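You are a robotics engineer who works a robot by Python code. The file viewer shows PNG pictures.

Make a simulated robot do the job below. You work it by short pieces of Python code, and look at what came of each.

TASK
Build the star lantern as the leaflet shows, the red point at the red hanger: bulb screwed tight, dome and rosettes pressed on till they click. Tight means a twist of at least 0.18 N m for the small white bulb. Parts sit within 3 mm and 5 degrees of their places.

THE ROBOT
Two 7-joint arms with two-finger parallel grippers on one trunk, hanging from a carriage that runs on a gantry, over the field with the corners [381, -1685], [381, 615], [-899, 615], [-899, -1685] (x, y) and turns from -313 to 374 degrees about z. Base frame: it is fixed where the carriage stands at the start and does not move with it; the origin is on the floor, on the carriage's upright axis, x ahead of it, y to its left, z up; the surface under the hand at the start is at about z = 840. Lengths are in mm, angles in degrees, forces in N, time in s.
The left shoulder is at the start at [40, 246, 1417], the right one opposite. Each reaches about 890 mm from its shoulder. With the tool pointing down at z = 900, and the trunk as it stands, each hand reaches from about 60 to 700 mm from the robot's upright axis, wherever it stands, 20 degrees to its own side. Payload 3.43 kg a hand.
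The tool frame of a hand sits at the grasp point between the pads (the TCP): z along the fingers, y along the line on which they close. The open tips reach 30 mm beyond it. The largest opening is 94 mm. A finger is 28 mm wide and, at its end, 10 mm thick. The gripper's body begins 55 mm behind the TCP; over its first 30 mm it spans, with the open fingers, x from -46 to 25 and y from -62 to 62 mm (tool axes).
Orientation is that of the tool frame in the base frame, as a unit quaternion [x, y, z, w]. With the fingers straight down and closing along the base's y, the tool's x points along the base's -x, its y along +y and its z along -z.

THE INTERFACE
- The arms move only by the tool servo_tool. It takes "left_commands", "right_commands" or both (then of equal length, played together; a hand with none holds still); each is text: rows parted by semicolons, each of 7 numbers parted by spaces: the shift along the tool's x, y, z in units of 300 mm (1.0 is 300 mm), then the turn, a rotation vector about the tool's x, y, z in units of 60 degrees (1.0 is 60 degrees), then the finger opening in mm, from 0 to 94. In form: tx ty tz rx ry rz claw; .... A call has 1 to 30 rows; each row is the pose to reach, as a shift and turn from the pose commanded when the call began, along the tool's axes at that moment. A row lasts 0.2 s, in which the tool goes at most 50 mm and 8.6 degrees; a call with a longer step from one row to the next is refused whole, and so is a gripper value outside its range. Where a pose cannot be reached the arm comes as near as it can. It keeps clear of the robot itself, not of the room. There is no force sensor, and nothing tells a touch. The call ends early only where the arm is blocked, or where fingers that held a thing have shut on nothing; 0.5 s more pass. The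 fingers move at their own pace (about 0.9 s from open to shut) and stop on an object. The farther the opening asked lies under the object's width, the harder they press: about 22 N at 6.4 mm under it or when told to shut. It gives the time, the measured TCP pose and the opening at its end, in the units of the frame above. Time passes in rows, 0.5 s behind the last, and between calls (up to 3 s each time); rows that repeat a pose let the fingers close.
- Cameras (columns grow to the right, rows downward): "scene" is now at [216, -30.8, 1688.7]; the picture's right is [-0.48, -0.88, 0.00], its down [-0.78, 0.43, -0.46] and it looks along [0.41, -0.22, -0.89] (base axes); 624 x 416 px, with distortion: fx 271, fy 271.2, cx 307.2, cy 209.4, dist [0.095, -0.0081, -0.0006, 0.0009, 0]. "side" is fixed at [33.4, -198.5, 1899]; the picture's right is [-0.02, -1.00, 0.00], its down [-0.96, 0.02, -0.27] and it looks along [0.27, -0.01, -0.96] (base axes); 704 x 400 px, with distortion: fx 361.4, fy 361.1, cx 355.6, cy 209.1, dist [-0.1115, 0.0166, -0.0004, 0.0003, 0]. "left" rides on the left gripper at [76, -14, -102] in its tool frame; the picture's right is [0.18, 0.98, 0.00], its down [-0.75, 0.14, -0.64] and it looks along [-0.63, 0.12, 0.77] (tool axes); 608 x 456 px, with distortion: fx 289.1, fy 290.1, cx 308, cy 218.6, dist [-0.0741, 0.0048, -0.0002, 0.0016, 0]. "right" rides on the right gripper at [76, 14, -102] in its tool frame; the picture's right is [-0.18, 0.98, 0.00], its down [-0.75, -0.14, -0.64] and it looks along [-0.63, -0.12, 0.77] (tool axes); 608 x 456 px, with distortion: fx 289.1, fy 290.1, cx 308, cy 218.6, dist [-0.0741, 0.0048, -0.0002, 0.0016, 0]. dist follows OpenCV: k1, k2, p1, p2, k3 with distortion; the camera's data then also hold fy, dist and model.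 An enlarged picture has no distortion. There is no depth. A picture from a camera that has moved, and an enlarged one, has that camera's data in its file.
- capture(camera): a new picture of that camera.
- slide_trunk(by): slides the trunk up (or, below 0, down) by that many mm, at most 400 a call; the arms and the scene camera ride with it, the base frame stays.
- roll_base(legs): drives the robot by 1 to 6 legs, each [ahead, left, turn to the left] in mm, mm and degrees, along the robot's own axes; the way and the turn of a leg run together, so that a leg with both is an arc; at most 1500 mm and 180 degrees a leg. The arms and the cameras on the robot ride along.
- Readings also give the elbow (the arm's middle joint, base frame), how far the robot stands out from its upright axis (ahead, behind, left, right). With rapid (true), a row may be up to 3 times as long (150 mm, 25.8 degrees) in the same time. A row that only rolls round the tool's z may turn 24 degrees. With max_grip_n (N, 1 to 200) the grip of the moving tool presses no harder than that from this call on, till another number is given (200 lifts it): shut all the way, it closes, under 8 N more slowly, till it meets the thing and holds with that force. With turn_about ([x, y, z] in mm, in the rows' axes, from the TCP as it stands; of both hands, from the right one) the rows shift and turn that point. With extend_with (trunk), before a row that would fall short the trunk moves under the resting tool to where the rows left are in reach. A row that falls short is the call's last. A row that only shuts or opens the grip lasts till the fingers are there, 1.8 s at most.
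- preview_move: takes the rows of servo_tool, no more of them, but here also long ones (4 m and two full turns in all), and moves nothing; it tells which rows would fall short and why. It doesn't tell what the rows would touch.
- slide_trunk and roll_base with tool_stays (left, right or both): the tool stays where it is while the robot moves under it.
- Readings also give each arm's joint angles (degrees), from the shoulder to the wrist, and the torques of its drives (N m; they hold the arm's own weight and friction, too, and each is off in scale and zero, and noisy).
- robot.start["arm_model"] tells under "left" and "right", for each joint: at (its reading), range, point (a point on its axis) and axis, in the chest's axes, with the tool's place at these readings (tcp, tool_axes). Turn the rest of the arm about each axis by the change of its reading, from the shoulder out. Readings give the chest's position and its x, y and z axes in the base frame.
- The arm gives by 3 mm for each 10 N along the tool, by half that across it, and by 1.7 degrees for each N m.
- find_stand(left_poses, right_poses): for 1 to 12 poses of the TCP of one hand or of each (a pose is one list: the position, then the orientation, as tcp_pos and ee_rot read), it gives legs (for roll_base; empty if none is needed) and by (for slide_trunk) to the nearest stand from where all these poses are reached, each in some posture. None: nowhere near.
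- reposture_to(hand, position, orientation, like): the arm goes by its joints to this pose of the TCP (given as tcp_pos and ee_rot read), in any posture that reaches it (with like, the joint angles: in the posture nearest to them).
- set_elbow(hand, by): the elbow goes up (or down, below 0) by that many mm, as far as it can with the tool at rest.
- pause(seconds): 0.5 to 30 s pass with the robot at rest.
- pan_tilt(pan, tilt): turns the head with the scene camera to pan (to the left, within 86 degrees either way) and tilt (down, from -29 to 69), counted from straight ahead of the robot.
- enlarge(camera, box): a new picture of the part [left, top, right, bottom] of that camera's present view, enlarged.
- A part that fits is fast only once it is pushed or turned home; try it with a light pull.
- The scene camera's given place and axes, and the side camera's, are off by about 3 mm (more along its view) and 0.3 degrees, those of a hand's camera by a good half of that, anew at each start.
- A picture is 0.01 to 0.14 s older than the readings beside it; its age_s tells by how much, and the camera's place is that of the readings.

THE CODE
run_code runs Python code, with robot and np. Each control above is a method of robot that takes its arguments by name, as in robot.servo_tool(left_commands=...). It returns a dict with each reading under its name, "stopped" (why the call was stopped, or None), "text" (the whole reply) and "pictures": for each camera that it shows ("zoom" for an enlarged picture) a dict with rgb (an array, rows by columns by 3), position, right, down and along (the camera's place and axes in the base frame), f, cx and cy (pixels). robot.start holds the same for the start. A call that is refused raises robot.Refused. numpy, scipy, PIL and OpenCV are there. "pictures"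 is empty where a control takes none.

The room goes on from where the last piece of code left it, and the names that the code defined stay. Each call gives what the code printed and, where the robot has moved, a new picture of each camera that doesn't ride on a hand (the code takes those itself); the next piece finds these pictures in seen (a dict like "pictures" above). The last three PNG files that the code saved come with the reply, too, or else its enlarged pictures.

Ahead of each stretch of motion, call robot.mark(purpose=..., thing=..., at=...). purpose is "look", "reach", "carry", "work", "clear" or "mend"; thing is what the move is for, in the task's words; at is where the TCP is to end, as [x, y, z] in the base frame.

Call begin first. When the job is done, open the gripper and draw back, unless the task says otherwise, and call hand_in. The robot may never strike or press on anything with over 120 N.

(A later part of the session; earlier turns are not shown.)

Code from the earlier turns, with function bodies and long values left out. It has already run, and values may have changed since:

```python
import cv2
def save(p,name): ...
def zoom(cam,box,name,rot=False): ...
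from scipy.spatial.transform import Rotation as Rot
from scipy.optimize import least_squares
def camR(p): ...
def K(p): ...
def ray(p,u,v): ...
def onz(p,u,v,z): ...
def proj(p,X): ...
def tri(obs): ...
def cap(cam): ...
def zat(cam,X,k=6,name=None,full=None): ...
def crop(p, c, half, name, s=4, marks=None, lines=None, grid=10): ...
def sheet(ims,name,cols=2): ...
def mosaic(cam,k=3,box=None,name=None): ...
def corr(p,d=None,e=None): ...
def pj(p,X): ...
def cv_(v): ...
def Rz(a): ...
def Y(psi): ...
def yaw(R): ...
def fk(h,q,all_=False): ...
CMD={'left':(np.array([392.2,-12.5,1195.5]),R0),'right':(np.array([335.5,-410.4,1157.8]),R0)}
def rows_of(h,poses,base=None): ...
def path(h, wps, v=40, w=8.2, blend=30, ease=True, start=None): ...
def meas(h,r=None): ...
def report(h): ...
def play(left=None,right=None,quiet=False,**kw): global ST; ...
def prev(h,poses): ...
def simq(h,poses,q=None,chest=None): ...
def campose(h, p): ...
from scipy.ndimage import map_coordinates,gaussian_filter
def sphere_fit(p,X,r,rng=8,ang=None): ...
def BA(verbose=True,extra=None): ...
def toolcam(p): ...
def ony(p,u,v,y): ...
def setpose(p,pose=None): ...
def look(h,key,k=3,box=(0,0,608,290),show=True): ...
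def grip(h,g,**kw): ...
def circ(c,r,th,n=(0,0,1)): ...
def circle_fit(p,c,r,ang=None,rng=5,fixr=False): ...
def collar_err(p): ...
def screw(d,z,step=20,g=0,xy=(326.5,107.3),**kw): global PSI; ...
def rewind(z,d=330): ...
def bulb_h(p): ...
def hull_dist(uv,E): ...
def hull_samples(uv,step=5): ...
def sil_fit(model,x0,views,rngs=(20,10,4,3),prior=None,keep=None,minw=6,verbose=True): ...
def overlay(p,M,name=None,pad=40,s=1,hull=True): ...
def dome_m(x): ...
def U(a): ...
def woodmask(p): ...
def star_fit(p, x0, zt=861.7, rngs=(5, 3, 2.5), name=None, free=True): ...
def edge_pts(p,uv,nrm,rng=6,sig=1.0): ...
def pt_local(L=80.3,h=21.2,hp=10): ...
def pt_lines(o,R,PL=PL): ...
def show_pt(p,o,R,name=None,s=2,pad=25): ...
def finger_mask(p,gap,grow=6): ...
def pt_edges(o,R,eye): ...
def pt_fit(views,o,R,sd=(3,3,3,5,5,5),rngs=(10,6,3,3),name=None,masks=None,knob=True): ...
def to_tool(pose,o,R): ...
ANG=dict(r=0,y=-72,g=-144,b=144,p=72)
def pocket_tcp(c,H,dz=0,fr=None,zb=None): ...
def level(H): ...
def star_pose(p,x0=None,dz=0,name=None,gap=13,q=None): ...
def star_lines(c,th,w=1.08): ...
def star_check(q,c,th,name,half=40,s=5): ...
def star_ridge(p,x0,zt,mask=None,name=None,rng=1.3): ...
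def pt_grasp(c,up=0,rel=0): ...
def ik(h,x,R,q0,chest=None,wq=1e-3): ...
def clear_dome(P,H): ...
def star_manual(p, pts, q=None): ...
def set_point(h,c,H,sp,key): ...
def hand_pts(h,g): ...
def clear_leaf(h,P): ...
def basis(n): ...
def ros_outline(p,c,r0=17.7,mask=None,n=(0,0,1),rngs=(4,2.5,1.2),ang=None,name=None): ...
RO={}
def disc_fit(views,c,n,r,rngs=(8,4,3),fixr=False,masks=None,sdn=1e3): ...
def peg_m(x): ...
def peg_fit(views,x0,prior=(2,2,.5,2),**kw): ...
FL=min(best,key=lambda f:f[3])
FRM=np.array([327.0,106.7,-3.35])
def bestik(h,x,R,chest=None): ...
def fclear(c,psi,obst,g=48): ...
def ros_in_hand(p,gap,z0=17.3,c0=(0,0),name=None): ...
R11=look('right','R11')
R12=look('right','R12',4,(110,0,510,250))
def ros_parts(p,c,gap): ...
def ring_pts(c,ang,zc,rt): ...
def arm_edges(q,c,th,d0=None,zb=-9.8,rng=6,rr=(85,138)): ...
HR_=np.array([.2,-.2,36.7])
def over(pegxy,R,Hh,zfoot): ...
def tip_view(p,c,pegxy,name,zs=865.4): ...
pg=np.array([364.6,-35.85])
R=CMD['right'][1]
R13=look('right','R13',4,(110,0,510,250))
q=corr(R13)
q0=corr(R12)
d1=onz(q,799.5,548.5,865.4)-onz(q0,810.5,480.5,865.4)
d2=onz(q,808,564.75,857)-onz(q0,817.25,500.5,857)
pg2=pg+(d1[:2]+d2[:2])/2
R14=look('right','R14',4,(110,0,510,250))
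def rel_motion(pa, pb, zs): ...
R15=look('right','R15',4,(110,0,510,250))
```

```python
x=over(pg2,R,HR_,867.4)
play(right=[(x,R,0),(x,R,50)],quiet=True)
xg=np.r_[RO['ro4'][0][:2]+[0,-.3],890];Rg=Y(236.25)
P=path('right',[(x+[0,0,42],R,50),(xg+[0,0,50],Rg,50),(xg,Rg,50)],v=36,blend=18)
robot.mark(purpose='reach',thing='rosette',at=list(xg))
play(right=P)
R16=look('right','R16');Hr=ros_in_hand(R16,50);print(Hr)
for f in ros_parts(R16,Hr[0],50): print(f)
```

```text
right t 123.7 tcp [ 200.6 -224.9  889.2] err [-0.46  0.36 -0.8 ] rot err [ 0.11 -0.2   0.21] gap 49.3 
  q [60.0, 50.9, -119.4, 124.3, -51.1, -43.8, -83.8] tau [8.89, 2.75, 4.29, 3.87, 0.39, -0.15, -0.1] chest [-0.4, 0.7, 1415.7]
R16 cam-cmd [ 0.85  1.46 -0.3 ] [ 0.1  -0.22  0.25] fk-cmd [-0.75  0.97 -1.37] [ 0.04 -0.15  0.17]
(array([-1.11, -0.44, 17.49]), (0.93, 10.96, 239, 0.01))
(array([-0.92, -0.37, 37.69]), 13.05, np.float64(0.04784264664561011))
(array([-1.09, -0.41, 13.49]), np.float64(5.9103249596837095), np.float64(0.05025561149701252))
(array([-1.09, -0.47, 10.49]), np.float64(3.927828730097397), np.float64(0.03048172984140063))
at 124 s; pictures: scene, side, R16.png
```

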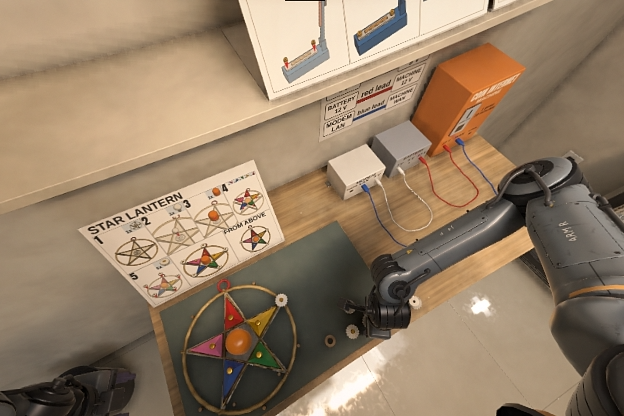

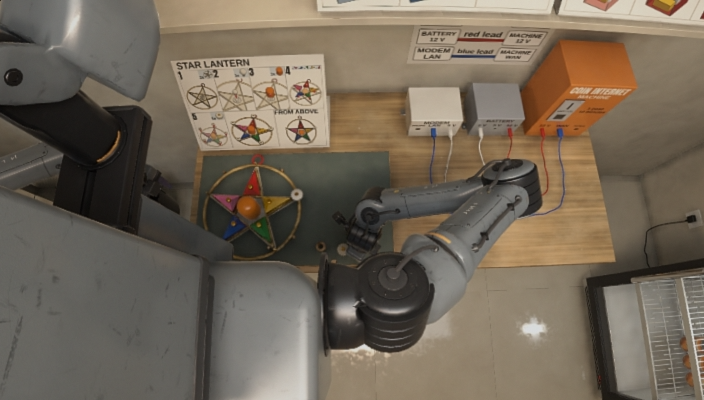

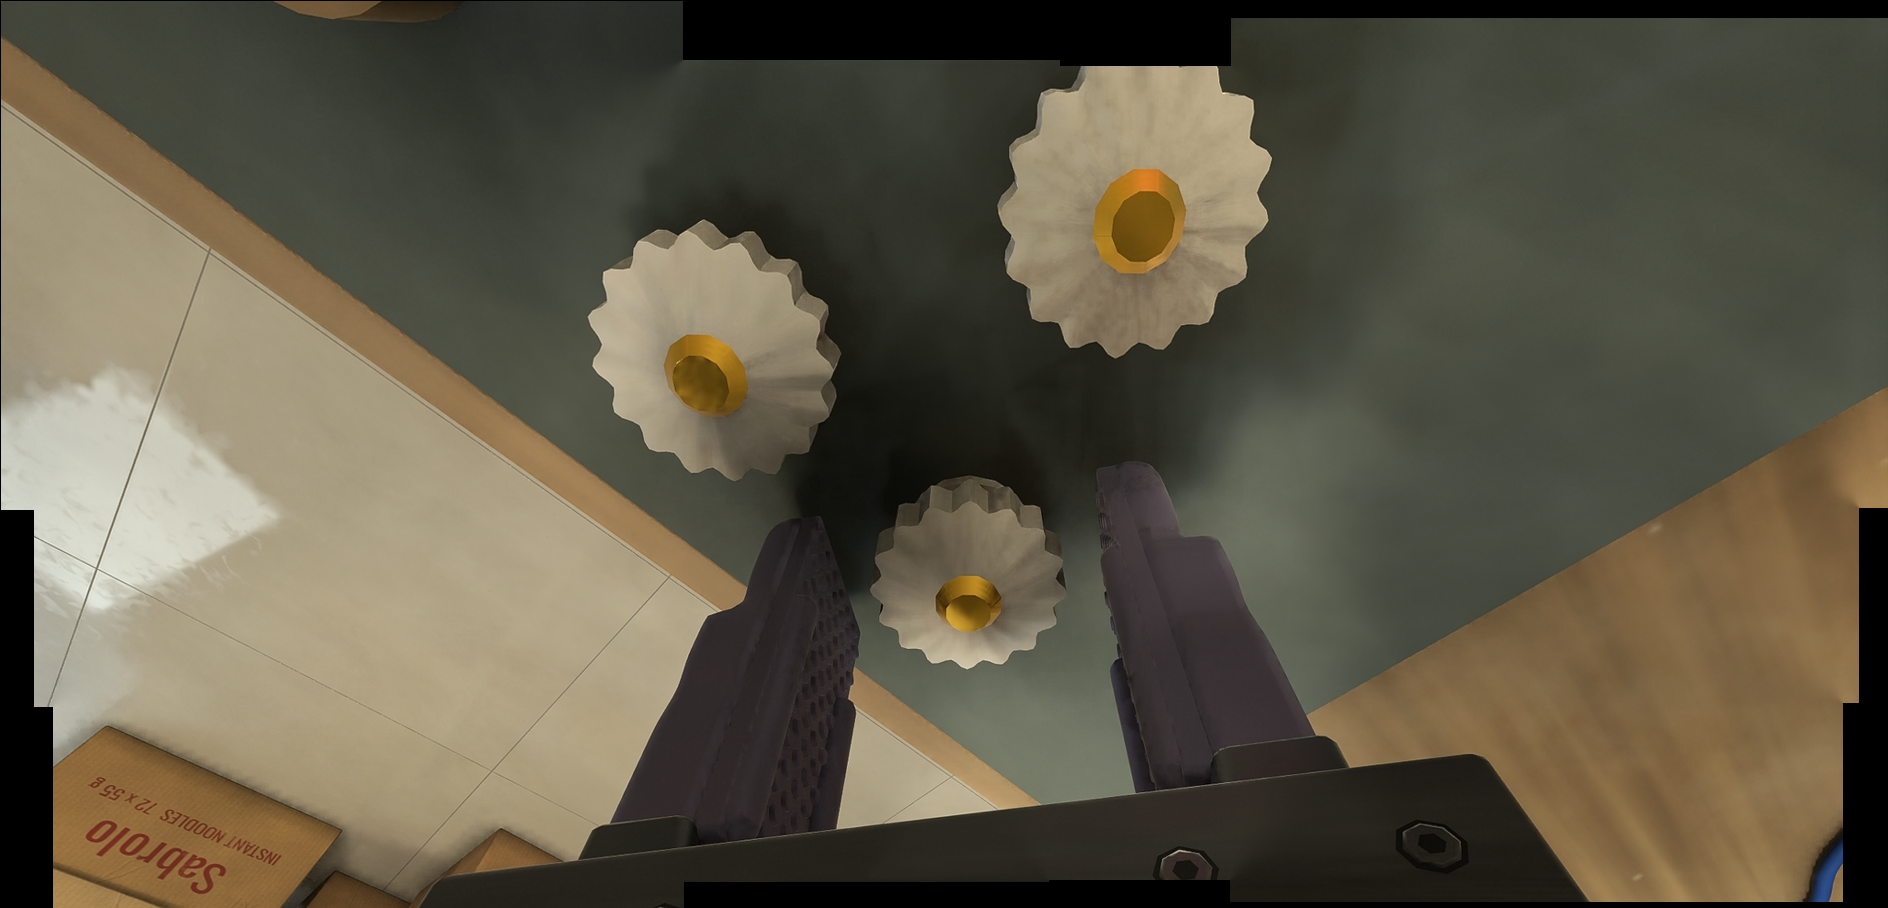

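```python
def pegxy(c,fr): return fr[:2]+147*U(fr[2]+ANG[c])
def hand_ros(p,c):
    fs=ros_parts(p,c,34)
    for f in fs: print(f)
    btn=(fs[1][0]+fs[2][0])/2;foot=fs[0][0]-[.2,0,0];print('foot - button',(foot-btn)[:2]);return np.r_[(foot[:2]+btn[:2])/2,c[2]+20.2]
grip('right',0)
x0,R0_=CMD['right'];R=Y(FRM[2]+ANG['g']);HR_=np.array([-1.2,-.2,37.7]);pg=pegxy('g',np.array([327,105.9,-3.4]))
xp=over(pg,R,HR_,882)
robot.mark(purpose='carry',thing='rosette',at=list(xp))
play(right=path('right',[(x0+[0,0,52],R0_,0),(xp+[0,0,30],R,0),(xp,R,0)],v=32,blend=14))
R17=look('right','R17',4,(110,0,510,250));HR_=hand_ros(R17,[-1.2,-.2,17.5]);tip_view(R17,'g',pg,'a.png')
```

```text
right t 124.6 tcp [ 200.5 -225.3  889.1] err [-0.56 -0.04 -0.9 ] rot err [ 0.11 -0.2   0.21] gap 32.7 
  q [60.0, 51.0, -119.4, 124.3, -51.0, -43.8, -84.0] tau [8.58, 2.3, 4.61, 3.76, 0.3, -0.16, -0.05] chest [-0.4, 0.7, 1415.7]
right t 127.5 tcp [204.3  27.  919.2] err [ 0.02 -0.18 -0.5 ] rot err [ 0.14 -0.08  0.12] gap 32.7 
  q [70.0, -3.5, -120.2, 107.4, -67.8, -27.6, -12.0] tau [11.85, -4.27, 7.89, 2.06, 0.19, -0.15, -0.02] chest [-0.4, 0.7, 1416.1]
R17 cam-cmd [-0.28 -0.57 -0.84] [0.32 0.02 0.08] fk-cmd [-1.    0.87 -1.27] [ 0.23 -0.01  0.13]
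(array([-0.67, -0.2 , 37.7 ]), 13.05, np.float64(0.051948932055567276))
(array([-0.94, -0.21, 13.5 ]), np.float64(5.934646171473068), np.float64(0.04223955746981334))
(array([-0.95, -0.21, 10.5 ]), np.float64(3.917148438346946), np.float64(0.03146970601789745))
foot - button [0.07 0.01]
expected tip px [805.26 552.48]
at 127 s; pictures: scene, side, R17.png, a.png
```

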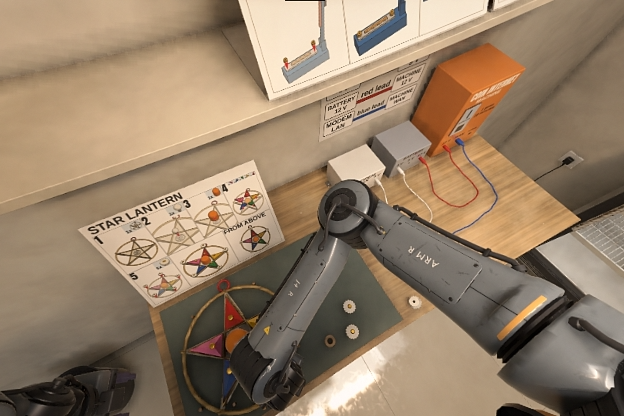

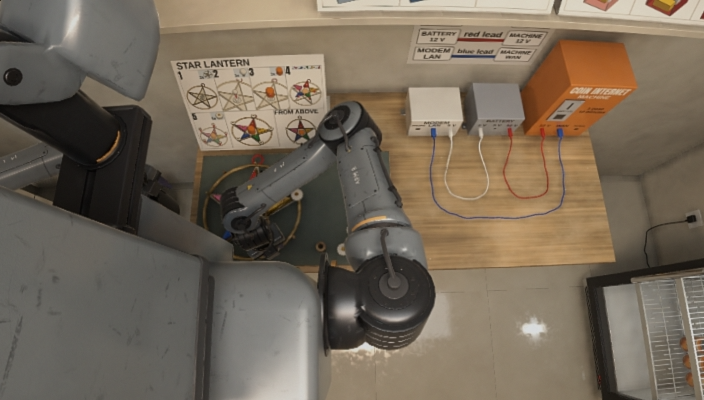

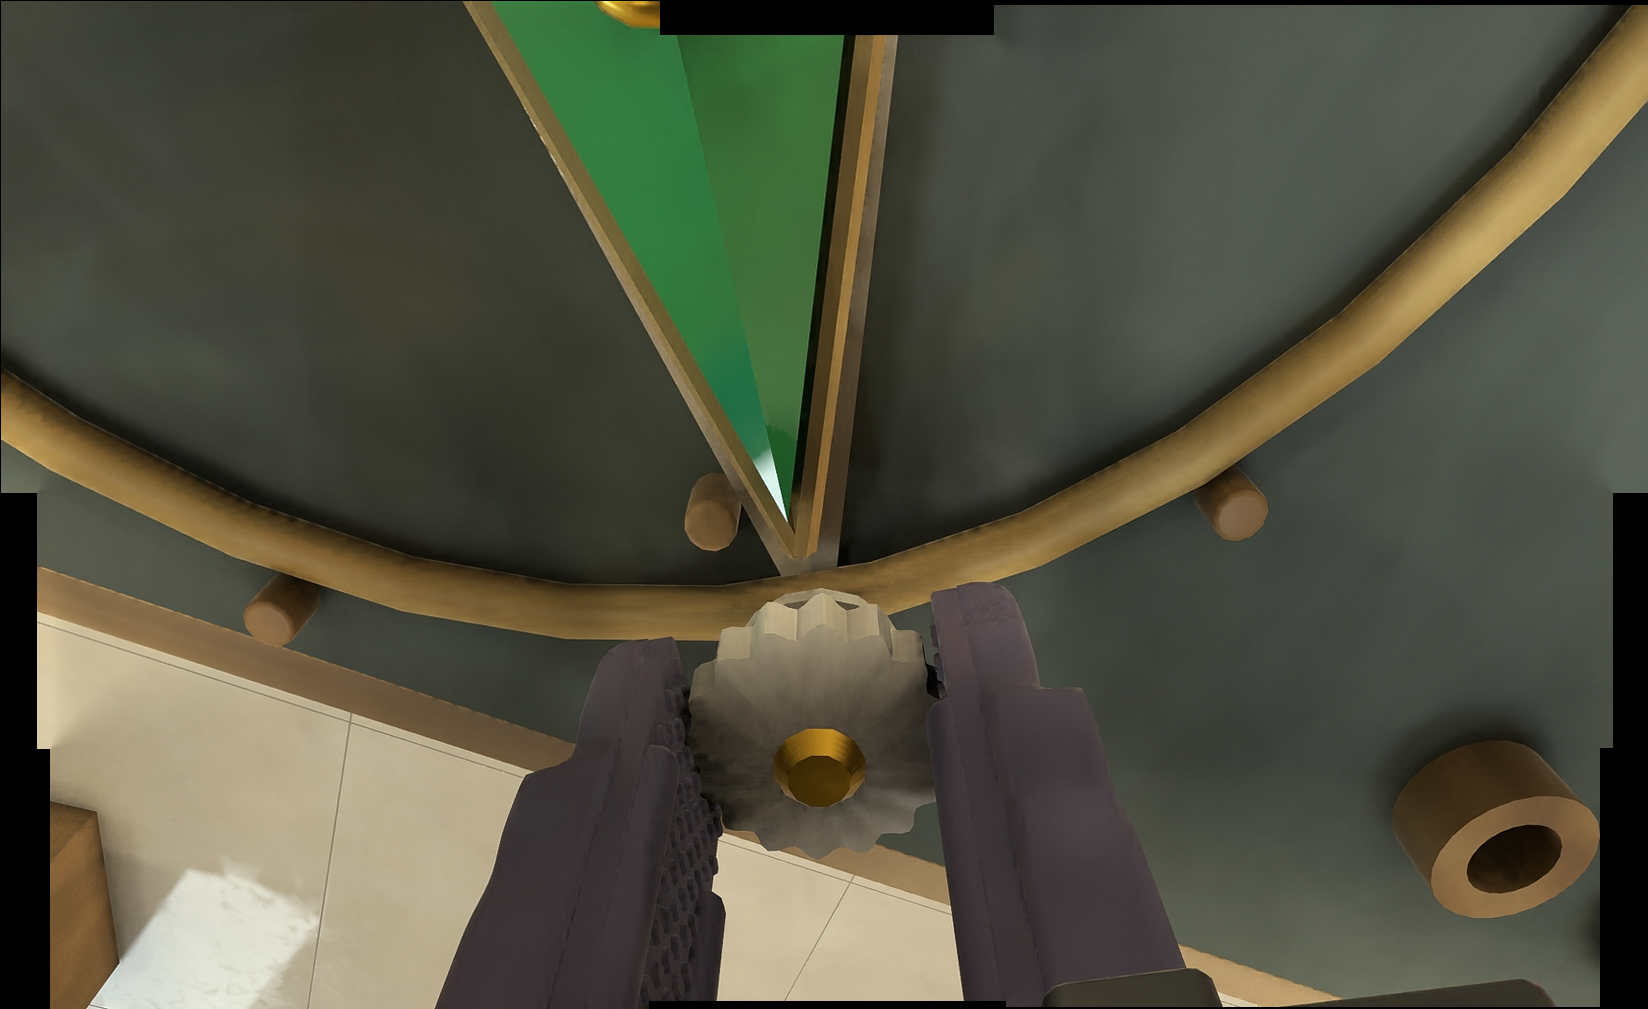

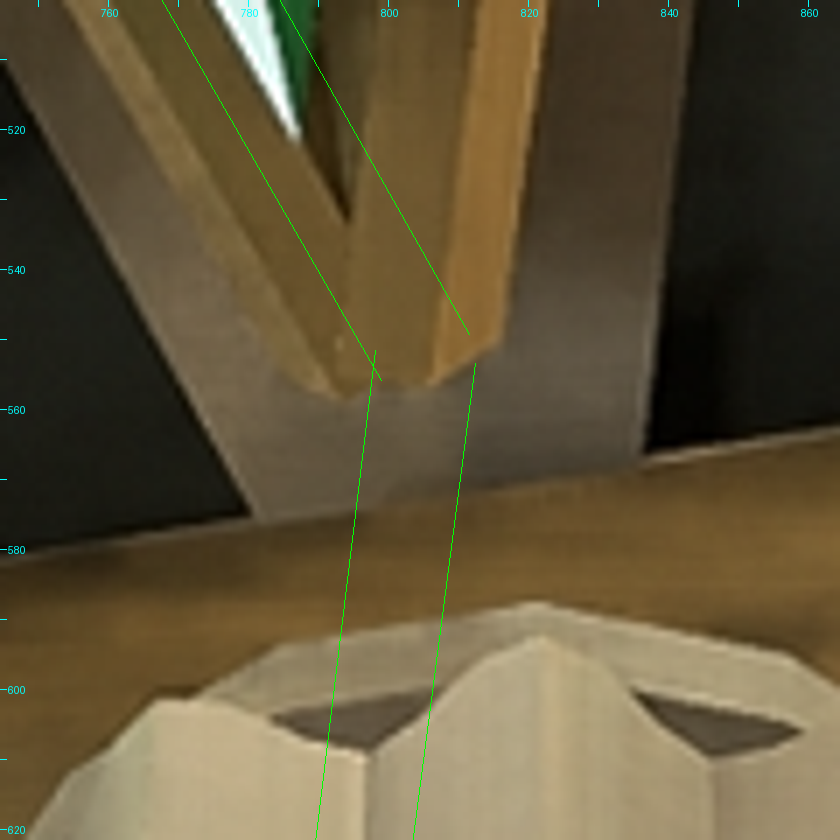

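```python
def press_ros(h,c,plow,tip,Hh,zs,key):
    R=CMD[h][1];pg=onz(corr(plow),*tip,zs)[:2]+12*U(FRM[2]+ANG[c]);print('peg',pg,'shift',over(pg,R,Hh,0)[:2]-CMD[h][0][:2])
    zh=zs+2.2
    robot.mark(purpose='work',thing='rosette',at=list(over(pg,R,Hh,zh)))
    play(**{h:[(over(pg,R,Hh,zh+z),R,0) for z in(13,10.4,6.4,1.4,-3.6,-7.2)]})
    pa=look(h,key+'a',4,(110,0,510,250));m=rel_motion(pa,plow,Hh[2]+9.8);print('went down by',m)
    if m[0][0]<12.8: return pg,False
    play(**{h:[(over(pg,R,Hh,zh+z),R,0) for z in(-1.5,3)]})
    pb=look(h,key+'b',4,(110,0,510,250));m=rel_motion(pa,pb,Hh[2]+9.8);print('slip in the pull',m)
    return pg,abs(m[0][0])<.6
pg,ok=press_ros('right','g',R17,(799.5,556),HR_,865.4,'R18');print(ok)
```

```text
peg [202.32  27.3 ] shift [-1.08  0.44]
right t 128.9 tcp [203.2  27.8 904.3] err [0.01 0.18 6.2 ] rot err [ 0.14 -0.08  0.12] gap 32.8 
  q [68.4, -3.8, -121.6, 105.0, -66.0, -28.4, -14.2] tau [9.64, -2.63, 3.85, -0.86, 0.85, -0.54, -0.02] chest [0.2, -0.8, 1417.4]
R18a cam-cmd [ 0.2  -1.34  6.87] [0.14 0.03 0.32] fk-cmd [-0.82 -0.56  5.91] [0.14 0.05 0.3 ]
went down by (array([15.04, -0.63, -1.57]), 3995)
right t 129.7 tcp [203.3  27.5 906.3] err [ 0.11 -0.12 -2.  ] rot err [0.11 0.03 0.12] gap 32.7 
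  q [68.8, -3.6, -121.2, 105.5, -66.5, -28.1, -13.7] tau [12.1, -4.7, 7.87, 2.21, 0.22, -0.12, 0.02] chest [0.0, -0.4, 1416.9]
R18b cam-cmd [ 0.4  -1.58 -1.06] [0.12 0.16 0.17] fk-cmd [ 0.37 -0.89 -1.1 ] [0.07 0.08 0.11]
slip in the pull (array([ 0.58, -0.55, -0.17]), 3995)
True
at 130 s; pictures: scene, side, R18a.png, R18b.png
```

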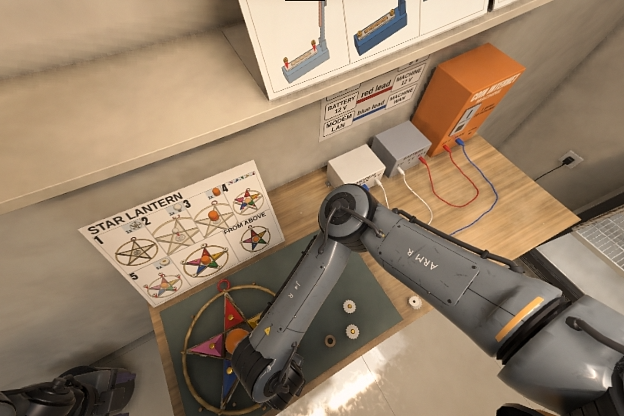

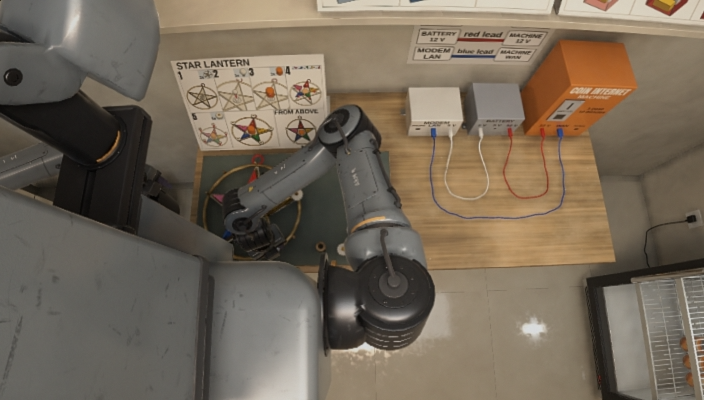

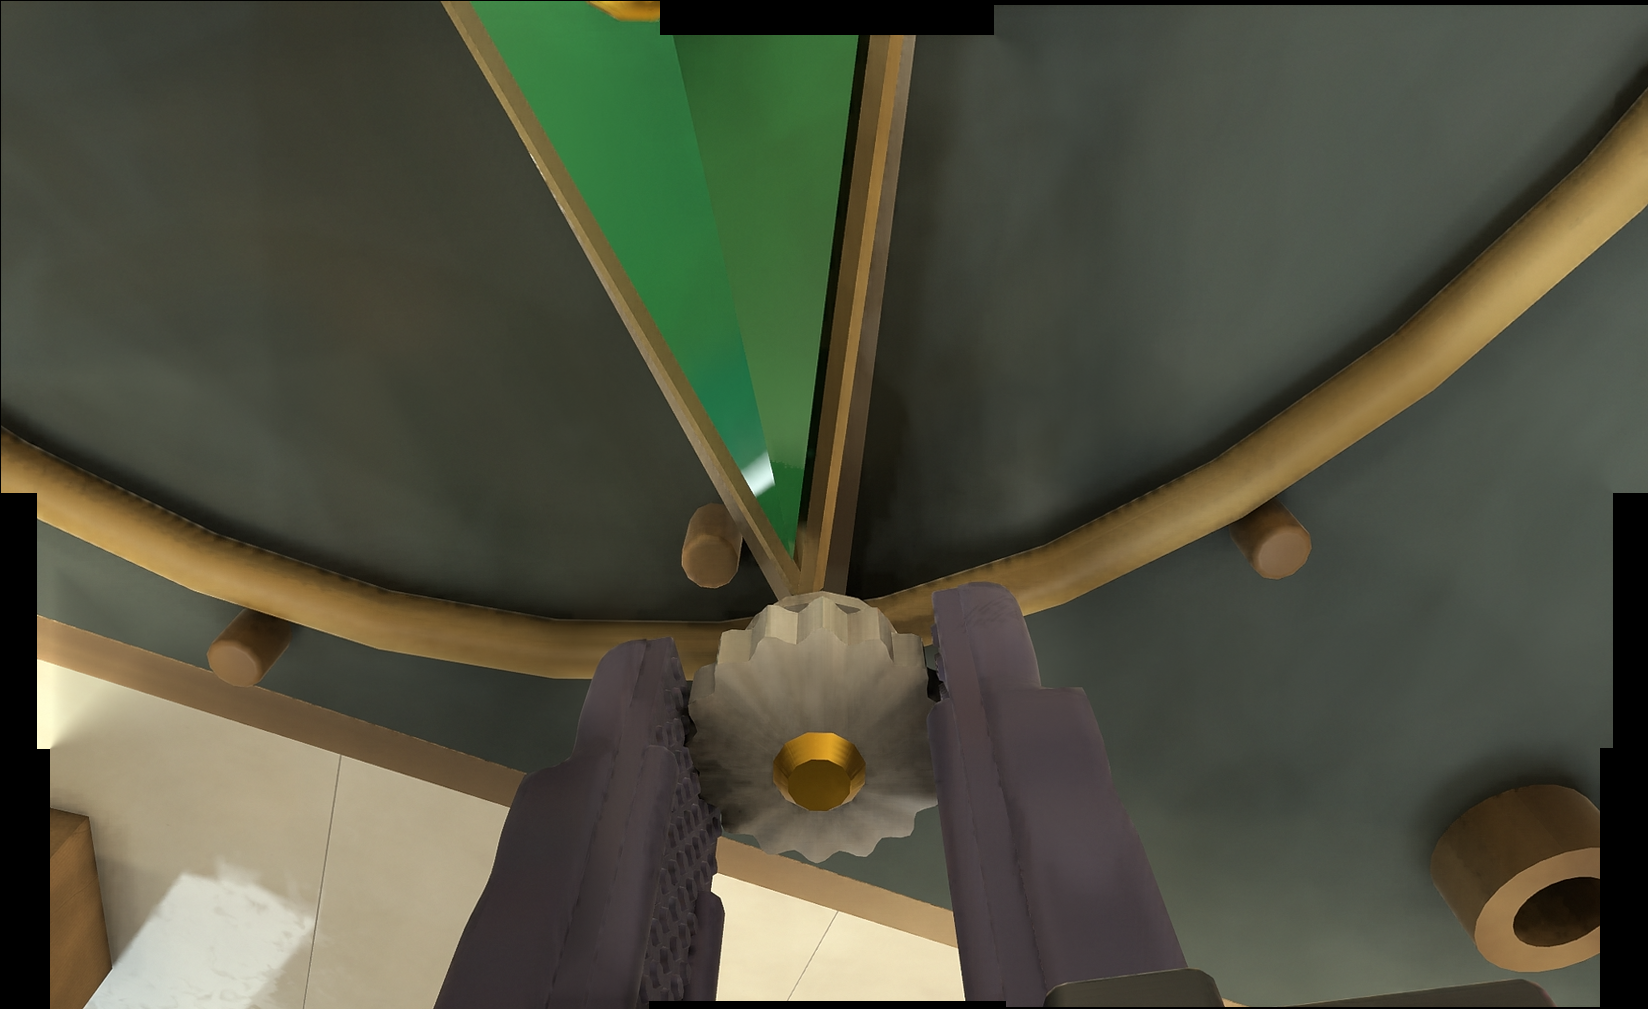

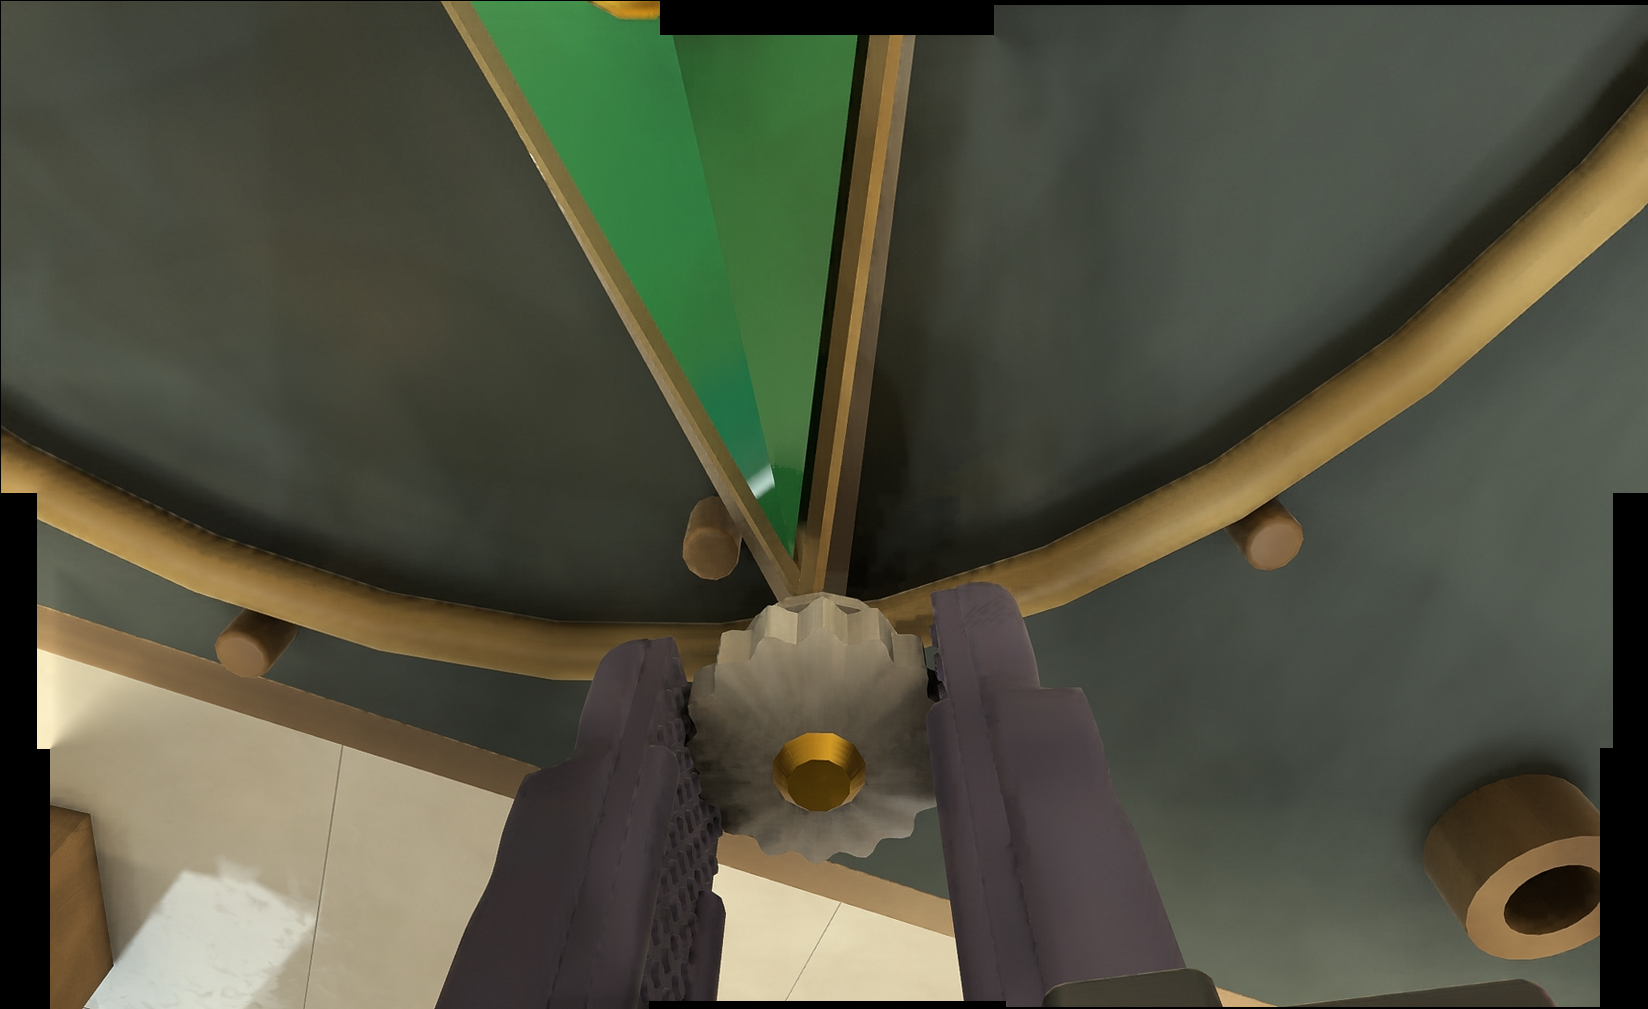

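```python
R=CMD['right'][1];x=over(pg,R,HR_,866.8)
play(right=[(x,R,0),(x,R,50)],quiet=True)
cF,nF=FL[0]-[0,0,.6],FL[1];dc=cF-16*nF;print(dc)
Rg=Y(237);xg=np.r_[dc[:2],876]
robot.mark(purpose='reach',thing='overturned rosette',at=list(xg))
P=path('right',[(x+[0,0,42],R,50),(xg+[0,0,70],Rg,52),(xg+[0,0,45],Rg,52)],v=38,blend=14)
play(right=P)
R19=look('right','R19',6,(220,80,400,230))
def Rax(z,x):
    z=np.array(z,float);z/=np.linalg.norm(z);x=np.array(x,float);x=x-z*(z@x);x/=np.linalg.norm(x);return Rot.from_matrix(np.c_[x,np.cross(z,x),z])
for hp in([380,-40,1050],[400,-40,1100],[340,-60,1080]):
    RR=Rax([*U(77),0],[*U(-13),0]);RL=Rax([*U(-77),0],[0,0,1])
    for h,Rh in(('right',RR),('left',RL)):
        xx=np.array(hp)-Rh.apply([0,0,22]);print(hp,h,simq(h,path(h,[(xx,Rh,50)]))[-1],np.degrees((CMD[h][1].inv()*Rh).magnitude()))
```

```text
[ 179.36 -374.62  852.78]
right t 133.9 tcp [ 179.2 -374.5  920.9] err [-0.16  0.12 -0.1 ] rot err [0.05 0.16 0.13] gap 52.7 
  q [64.2, 84.3, -122.6, 127.8, -39.4, -33.7, -119.1] tau [4.37, 4.94, 4.4, 2.72, 0.28, -0.1, -0.02] chest [-0.1, -0.5, 1417.0]
R19 cam-cmd [-0.93 -0.4  -0.5 ] [-0.13  0.19  0.15] fk-cmd [-1.21 -0.27 -0.27] [-0.08  0.19  0.16]
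[380, -40, 1050] right [ 42.35  54.85 -98.15 106.14  17.58  29.97 -43.98   0.01] 109.20747972534416
[380, -40, 1050] left [  61.78   37.73 -127.39  102.95   40.78   16.5  -123.97    0.01] 156.02226226305967
[400, -40, 1100] right [ 48.58  57.75 -97.88 111.46  15.47  26.77 -39.59   0.01] 109.20747972534416
[400, -40, 1100] left [  66.41   41.71 -123.2   108.91   34.52   14.43 -122.29    0.01] 156.02226226305967
[340, -60, 1080] right [  46.41   62.49 -105.27  116.22   20.33   28.19  -45.69    0.01] 109.20747972534416
[340, -60, 1080] left [  61.78   39.05 -126.94  112.84   38.65   10.09 -130.27    0.01] 156.02226226305967
at 134 s; pictures: scene, side, R19.png
```

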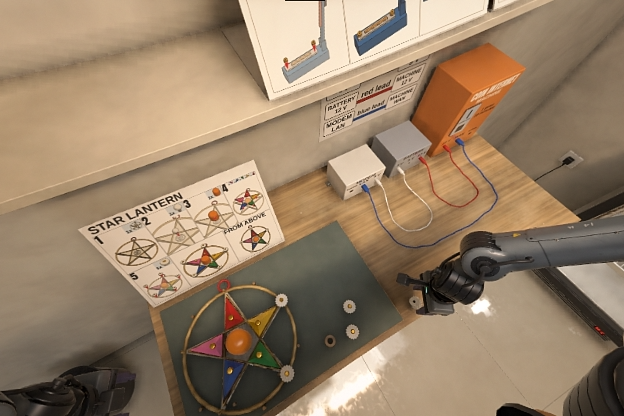

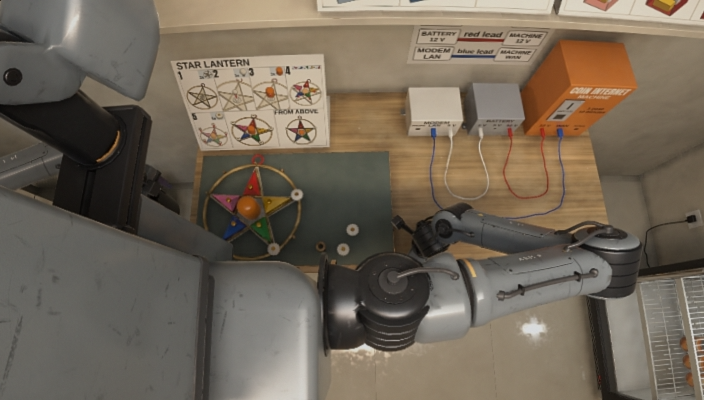

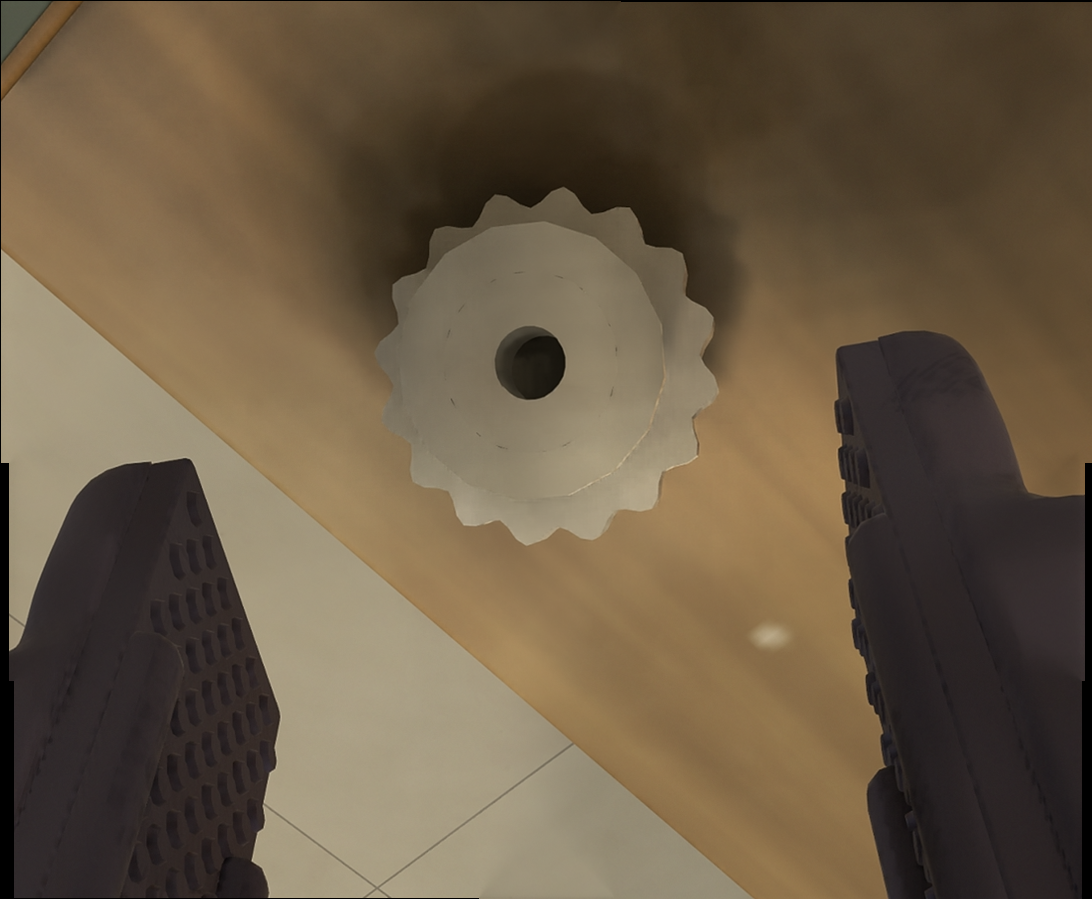

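```python
def ros_curve(kind,th):
    t=np.radians(th);h,r={'hole':(0,3.4),'foot':(0,12.9),'under':(11.9,None),'top':(20.2,None),'btn':(24.2,5.92),'btntop':(27.2,3.92)}[kind]
    r=17.09+.92*np.cos(16*t) if r is None else np.full(len(t),r);return np.c_[r*np.cos(t),r*np.sin(t),np.full(len(t),h)]
def ros_fit(views,kinds,o,R,masks=None,rmm=(1.5,1,.5,.4),sd=(3,3,3,8,8,20),name=None,s=2):
    o0,R0_=np.array(o,float),R;x=np.zeros(6);get=lambda x:(o0+x[:3],R0_*Rot.from_rotvec(np.radians(x[3:])))
    for rm in rmm:
        o,R=get(x);C=[]
        for j,p in enumerate(views):
            sc=p['f']/np.linalg.norm(o-p['position']);rng=max(2,round(rm*sc));h,w=p['rgb'].shape[:2]
            for k in kinds[j]:
                th=np.arange(0,360,1.5 if k in('under','top') else 4);L=ros_curve(k,th);uv=pj(p,o+R.apply(L));t=pj(p,o+R.apply(ros_curve(k,th+.2)))-uv;n=np.c_[t[:,1],-t[:,0]];n/=np.linalg.norm(n,axis=1)[:,None]
                ok=(uv.min(1)>rng+2)&(uv[:,0]<w-rng-2)&(uv[:,1]<h-rng-2)
                if masks and masks[j] is not None: ok[ok]=masks[j][uv[ok,1].astype(int),uv[ok,0].astype(int)]==0
                if k=='under': ok&=hull_dist(pj(p,o+R.apply(np.r_[ros_curve('foot',th),ros_curve('foot',th)+[0,0,2]])),uv)>rng
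                if k in('top','btn'): ok&=hull_dist(pj(p,o+R.apply(ros_curve('btntop',th))),uv)>rng
                E,W=edge_pts(p,uv[ok],n[ok],rng);g=W>3;C.append((p,L[ok][g],E[g],n[ok][g],sc))
        def f(x):
            o,R=get(x);r=np.concatenate([((pj(p,o+R.apply(L))-E)*n).sum(1)/sc for p,L,E,n,sc in C if len(L)]);c=rm/4
            return np.r_[x/np.array(sd),np.sign(r)*c*np.sqrt(np.log1p((r/c)**2))*3]
        S=least_squares(f,x);x=S.x
    o,R=get(x);print('ros_fit d',x,'sd',np.sqrt(np.diag(np.linalg.inv(S.jac.T@S.jac))),'n',len(S.fun),'med mm %.3f'%(np.median(abs(S.fun[6:]))/3))
    if name:
        th=np.arange(0,361,2);ims=[]
        for j,p in enumerate(views):
            hf=int(28*p['f']/np.linalg.norm(o-p['position']));ims.append(crop(p,pj(p,o+R.apply([0,0,12]))[0],hf,None,max(1,round(330/hf)),lines=[pj(p,o+R.apply(ros_curve(k,th))) for k in kinds[j]],grid=20))
        sheet(ims,name,min(3,len(ims)))
    return o,R
q=corr(R19);o=onz(q,530.5,362.5,867.6);oo,d=ray(q,546,366);dd=oo+d*(np.linalg.norm(o-oo)+11.8);n=(o-dd)/np.linalg.norm(o-dd);print(o,n)
oo,d=ray(q,564,187);tp=oo+d*((dd-oo)@n)/(d@n)
FP=ros_fit([q],[['hole','foot','under']],o,Rax(-n,tp-dd),name='a.png')
def tilt(R): 
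    n=-R.apply([0,0,1]);return np.degrees(np.arccos(n[2])),np.degrees(np.arctan2(n[1],n[0]))
print(FP[0],tilt(FP[1]),(FP[0]+FP[1].apply(ros_curve('top',np.arange(360))))[:,2].min(),(FP[0]+FP[1].apply(ros_curve('btntop',np.arange(360))))[:,2].min())
FP2=ros_fit([q,corr(R11)],[['hole','foot','under']]*2,*FP,masks=[None,finger_mask(R11,50,10)]);print(FP2[0],tilt(FP2[1]))
```

```text
[ 182.54 -370.38  867.6 ] [0.21 0.41 0.89]
ros_fit d [-0.06  0.06  0.05  0.26 -1.83  0.  ] sd [0.09 0.1  0.27 0.25 0.24 0.18] n 412 med mm 0.042
[ 182.48 -370.32  867.65] (np.float64(28.776203441157428), np.float64(61.15412017026809)) 841.2914970633931 841.9231154409359
ros_fit d [-0.06 -0.05 -0.18  0.03  0.   -0.02] sd [0.06 0.08 0.17 0.25 0.24 0.17] n 472 med mm 0.043
[ 182.42 -370.37  867.47] (np.float64(28.764422381619873), np.float64(61.09458007489157))
at 134 s; pictures: a.png
```

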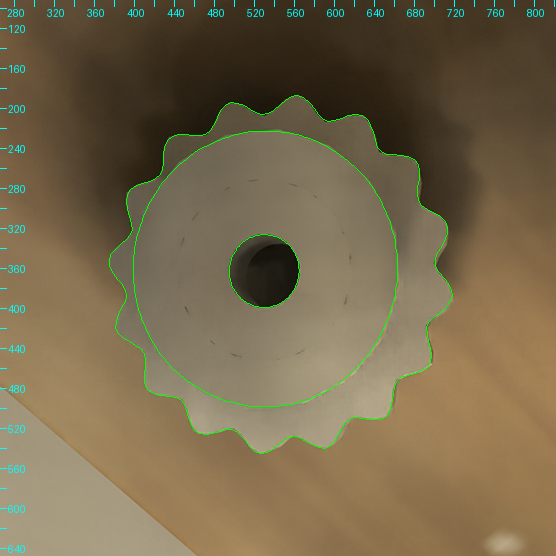

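```python
dc=FP2[0]+FP2[1].apply([0,0,16]);xg=np.r_[dc[:2],875.5];Rg=Y(241.1)
P=path('right',[(xg+[0,0,22],Rg,52),(xg,Rg,52)],v=20,blend=8);P.append((xg,Rg,0))
play(right=P)
R20=look('right','R20',6,(220,110,400,250))
HF=ros_fit([toolcam(R20)],[['hole','foot','under']],*to_tool(CMD['right'],*FP2),masks=[finger_mask(R20,33,4)],rmm=(2,1.5,1,.5,.4),name='a.png')
print(HF[0],HF[1].apply([0,0,1]),HF[0]+HF[1].apply([0,0,16]))
```

```text
right t 136.2 tcp [ 177.5 -376.9  875.3] err [-1.2   0.21 -0.2 ] rot err [-0.   -0.    0.08] gap 32.3 
  q [59.0, 78.0, -124.4, 120.1, -30.4, -33.0, -125.9] tau [4.76, 5.49, 3.67, 2.39, 0.29, -0.14, -0.07] chest [0.0, -0.5, 1417.0]
R20 cam-cmd [ 0.17  1.95 -1.48] [-0.07  0.17  0.01] fk-cmd [-0.44 -0.37 -0.78] [-0.09  0.1  -0.07]
ros_fit d [ 0.1  -0.7  -1.02 -1.84  0.94  0.43] sd [0.14 0.05 0.22 0.3  0.27 0.21] n 329 med mm 0.040
[ 7.8  -0.7   7.01] [-0.48  0.04  0.88] [ 0.18 -0.13 21.06]
at 136 s; pictures: scene, side, R20.png, a.png
```

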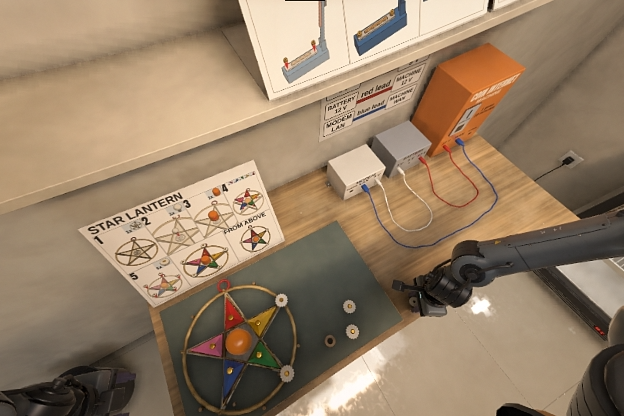

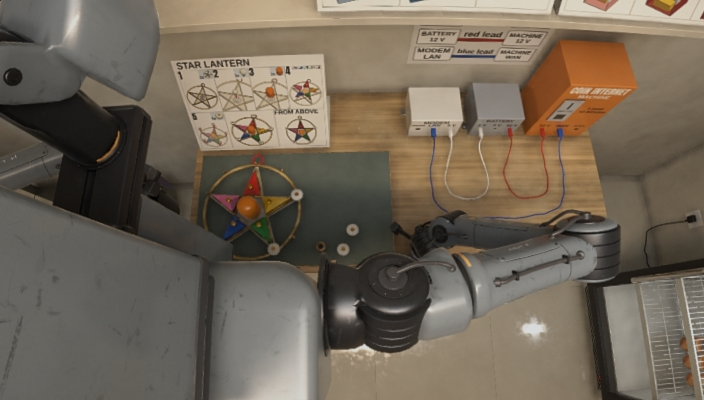

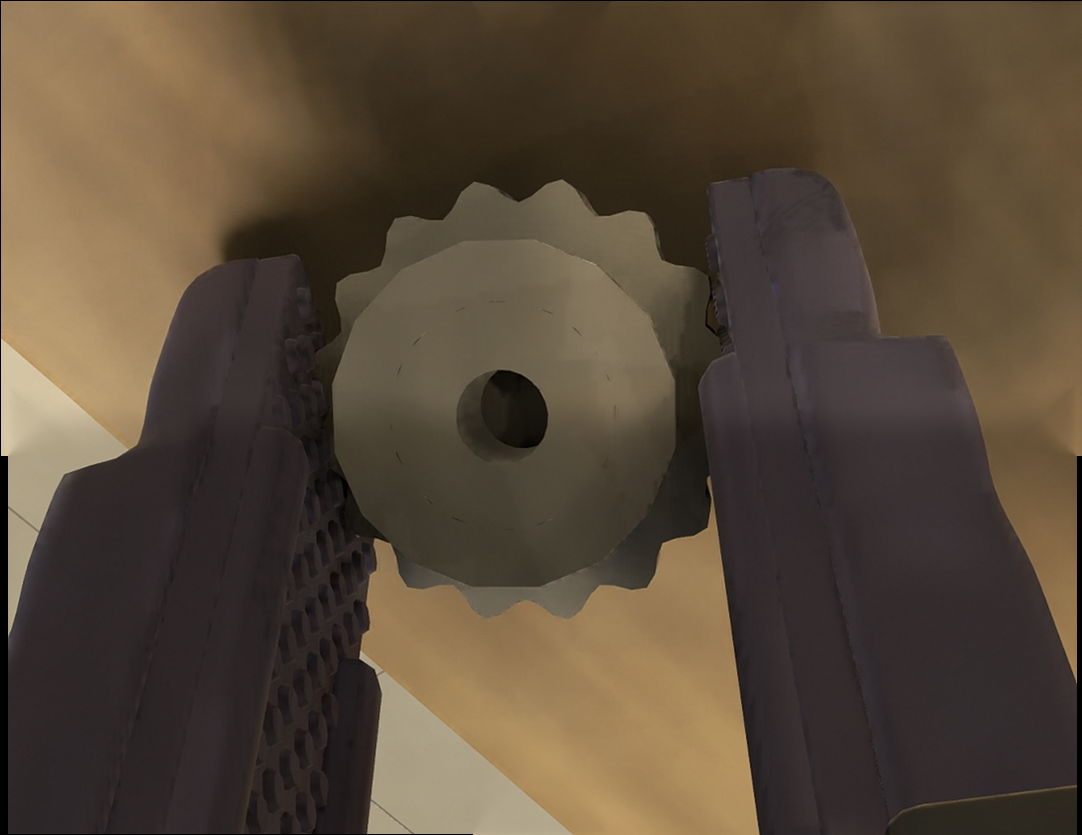

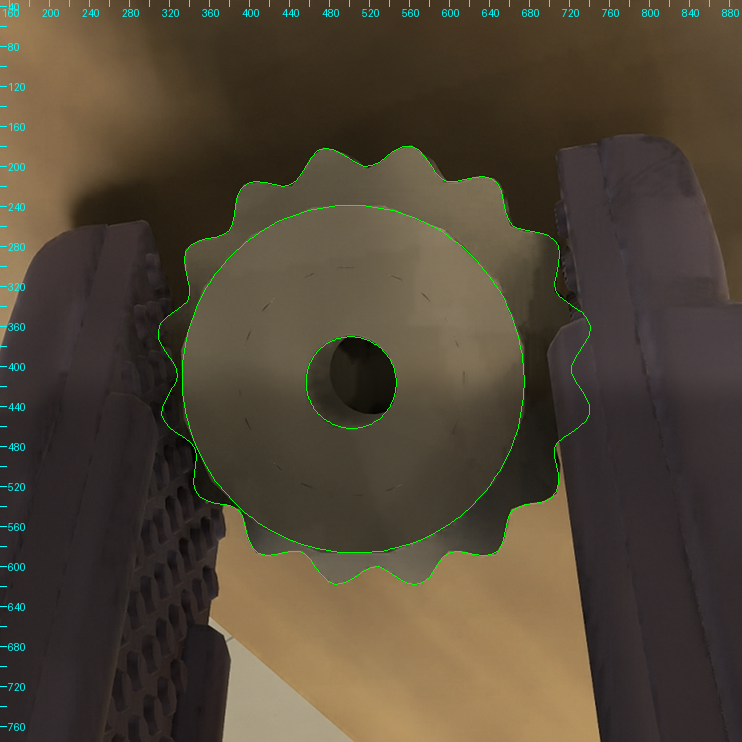

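```python
hp=np.array([370,-40,1060.]);RR=Rax([*U(76),0],[*U(-14),0]);dct=HF[0]+HF[1].apply([0,0,16]);xr=hp-RR.apply(dct)
u=RR.apply(HF[1].apply([0,0,1]));RL=Rax(-u,[0,0,1]);xl=hp-RL.apply([0,0,21.5]);print(u,xr,xl)
x0,R0_=CMD['right']
PR=path('right',[(x0+[0,0,55],R0_,0),(xr,RR,0)],v=32,w=6.2,blend=25)
PLf=path('left',[(xl+55*u,RL,58)],v=36,w=8.2)
print(len(PR),len(PLf))
for h,P in(('right',PR),('left',PLf)): print(h,clear_leaf(h,P),[int((x+R.apply(hand_pts(h,50)))[:,2].min()) for x,R,g in P])
n=max(len(PR),len(PLf));pad=lambda P:P+[P[-1]]*(n-len(P))
r=robot.preview_move(left_commands=rows_of('left',pad(PLf)),right_commands=rows_of('right',pad(PR)));print(r['text']);assert 'every row is in reach' in r['text']
robot.mark(purpose='carry',thing='overturned rosette',at=list(xr))
play(left=PLf,right=PR)
R21=look('right','R21',6,(220,110,400,250));L28=look('left','L28',6,(220,70,400,230))
```

```text
[-0.25  0.97 -0.04] [ 364.73  -60.39 1059.87] [ 364.63  -19.2  1059.23]
21 20
right 157.2505496384734 [864, 892, 903, 907, 912, 916, 921, 926, 932, 938, 944, 951, 958, 966, 974, 980, 983, 986, 990, 995, 997]
left 190.87922131377312 [969, 968, 968, 968, 969, 971, 973, 975, 979, 983, 987, 990, 988, 988, 987, 987, 988, 988, 988, 988]
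every row is in reach
left t 140.9 tcp [ 350.1   34.7 1058.4] err [-0.78  0.68  1.13] rot err [ 0.21 -0.06  0.11] gap 57.5 
  q [55.0, 49.4, -120.8, 109.3, 36.1, 22.8, -130.7] tau [12.98, 2.68, 5.22, 6.2, 1.58, 0.82, 0.08] chest [0.5, -0.3, 1416.8]
right t 140.9 tcp [ 364.7  -59.5 1059.6] err [-0.03  0.89 -0.27] rot err [ 0.23 -0.11 -0.06] gap 32.3 
  q [40.5, 56.7, -96.6, 109.7, 17.2, 28.0, -45.4] tau [9.92, 4.63, 7.11, 4.39, 1.66, 0.58, -0.13] chest [0.5, -0.3, 1416.8]
R21 cam-cmd [-0.84 -0.84  0.26] [ 0.19 -0.17  0.03] fk-cmd [-0.11 -0.8   0.11] [0.22 0.   0.01]
L28 cam-cmd [-0.9   0.69  0.71] [0.12 0.05 0.24] fk-cmd [-1.03 -0.34  0.97] [0.12 0.1  0.16]
at 141 s; pictures: scene, side, R21.png, L28.png
```

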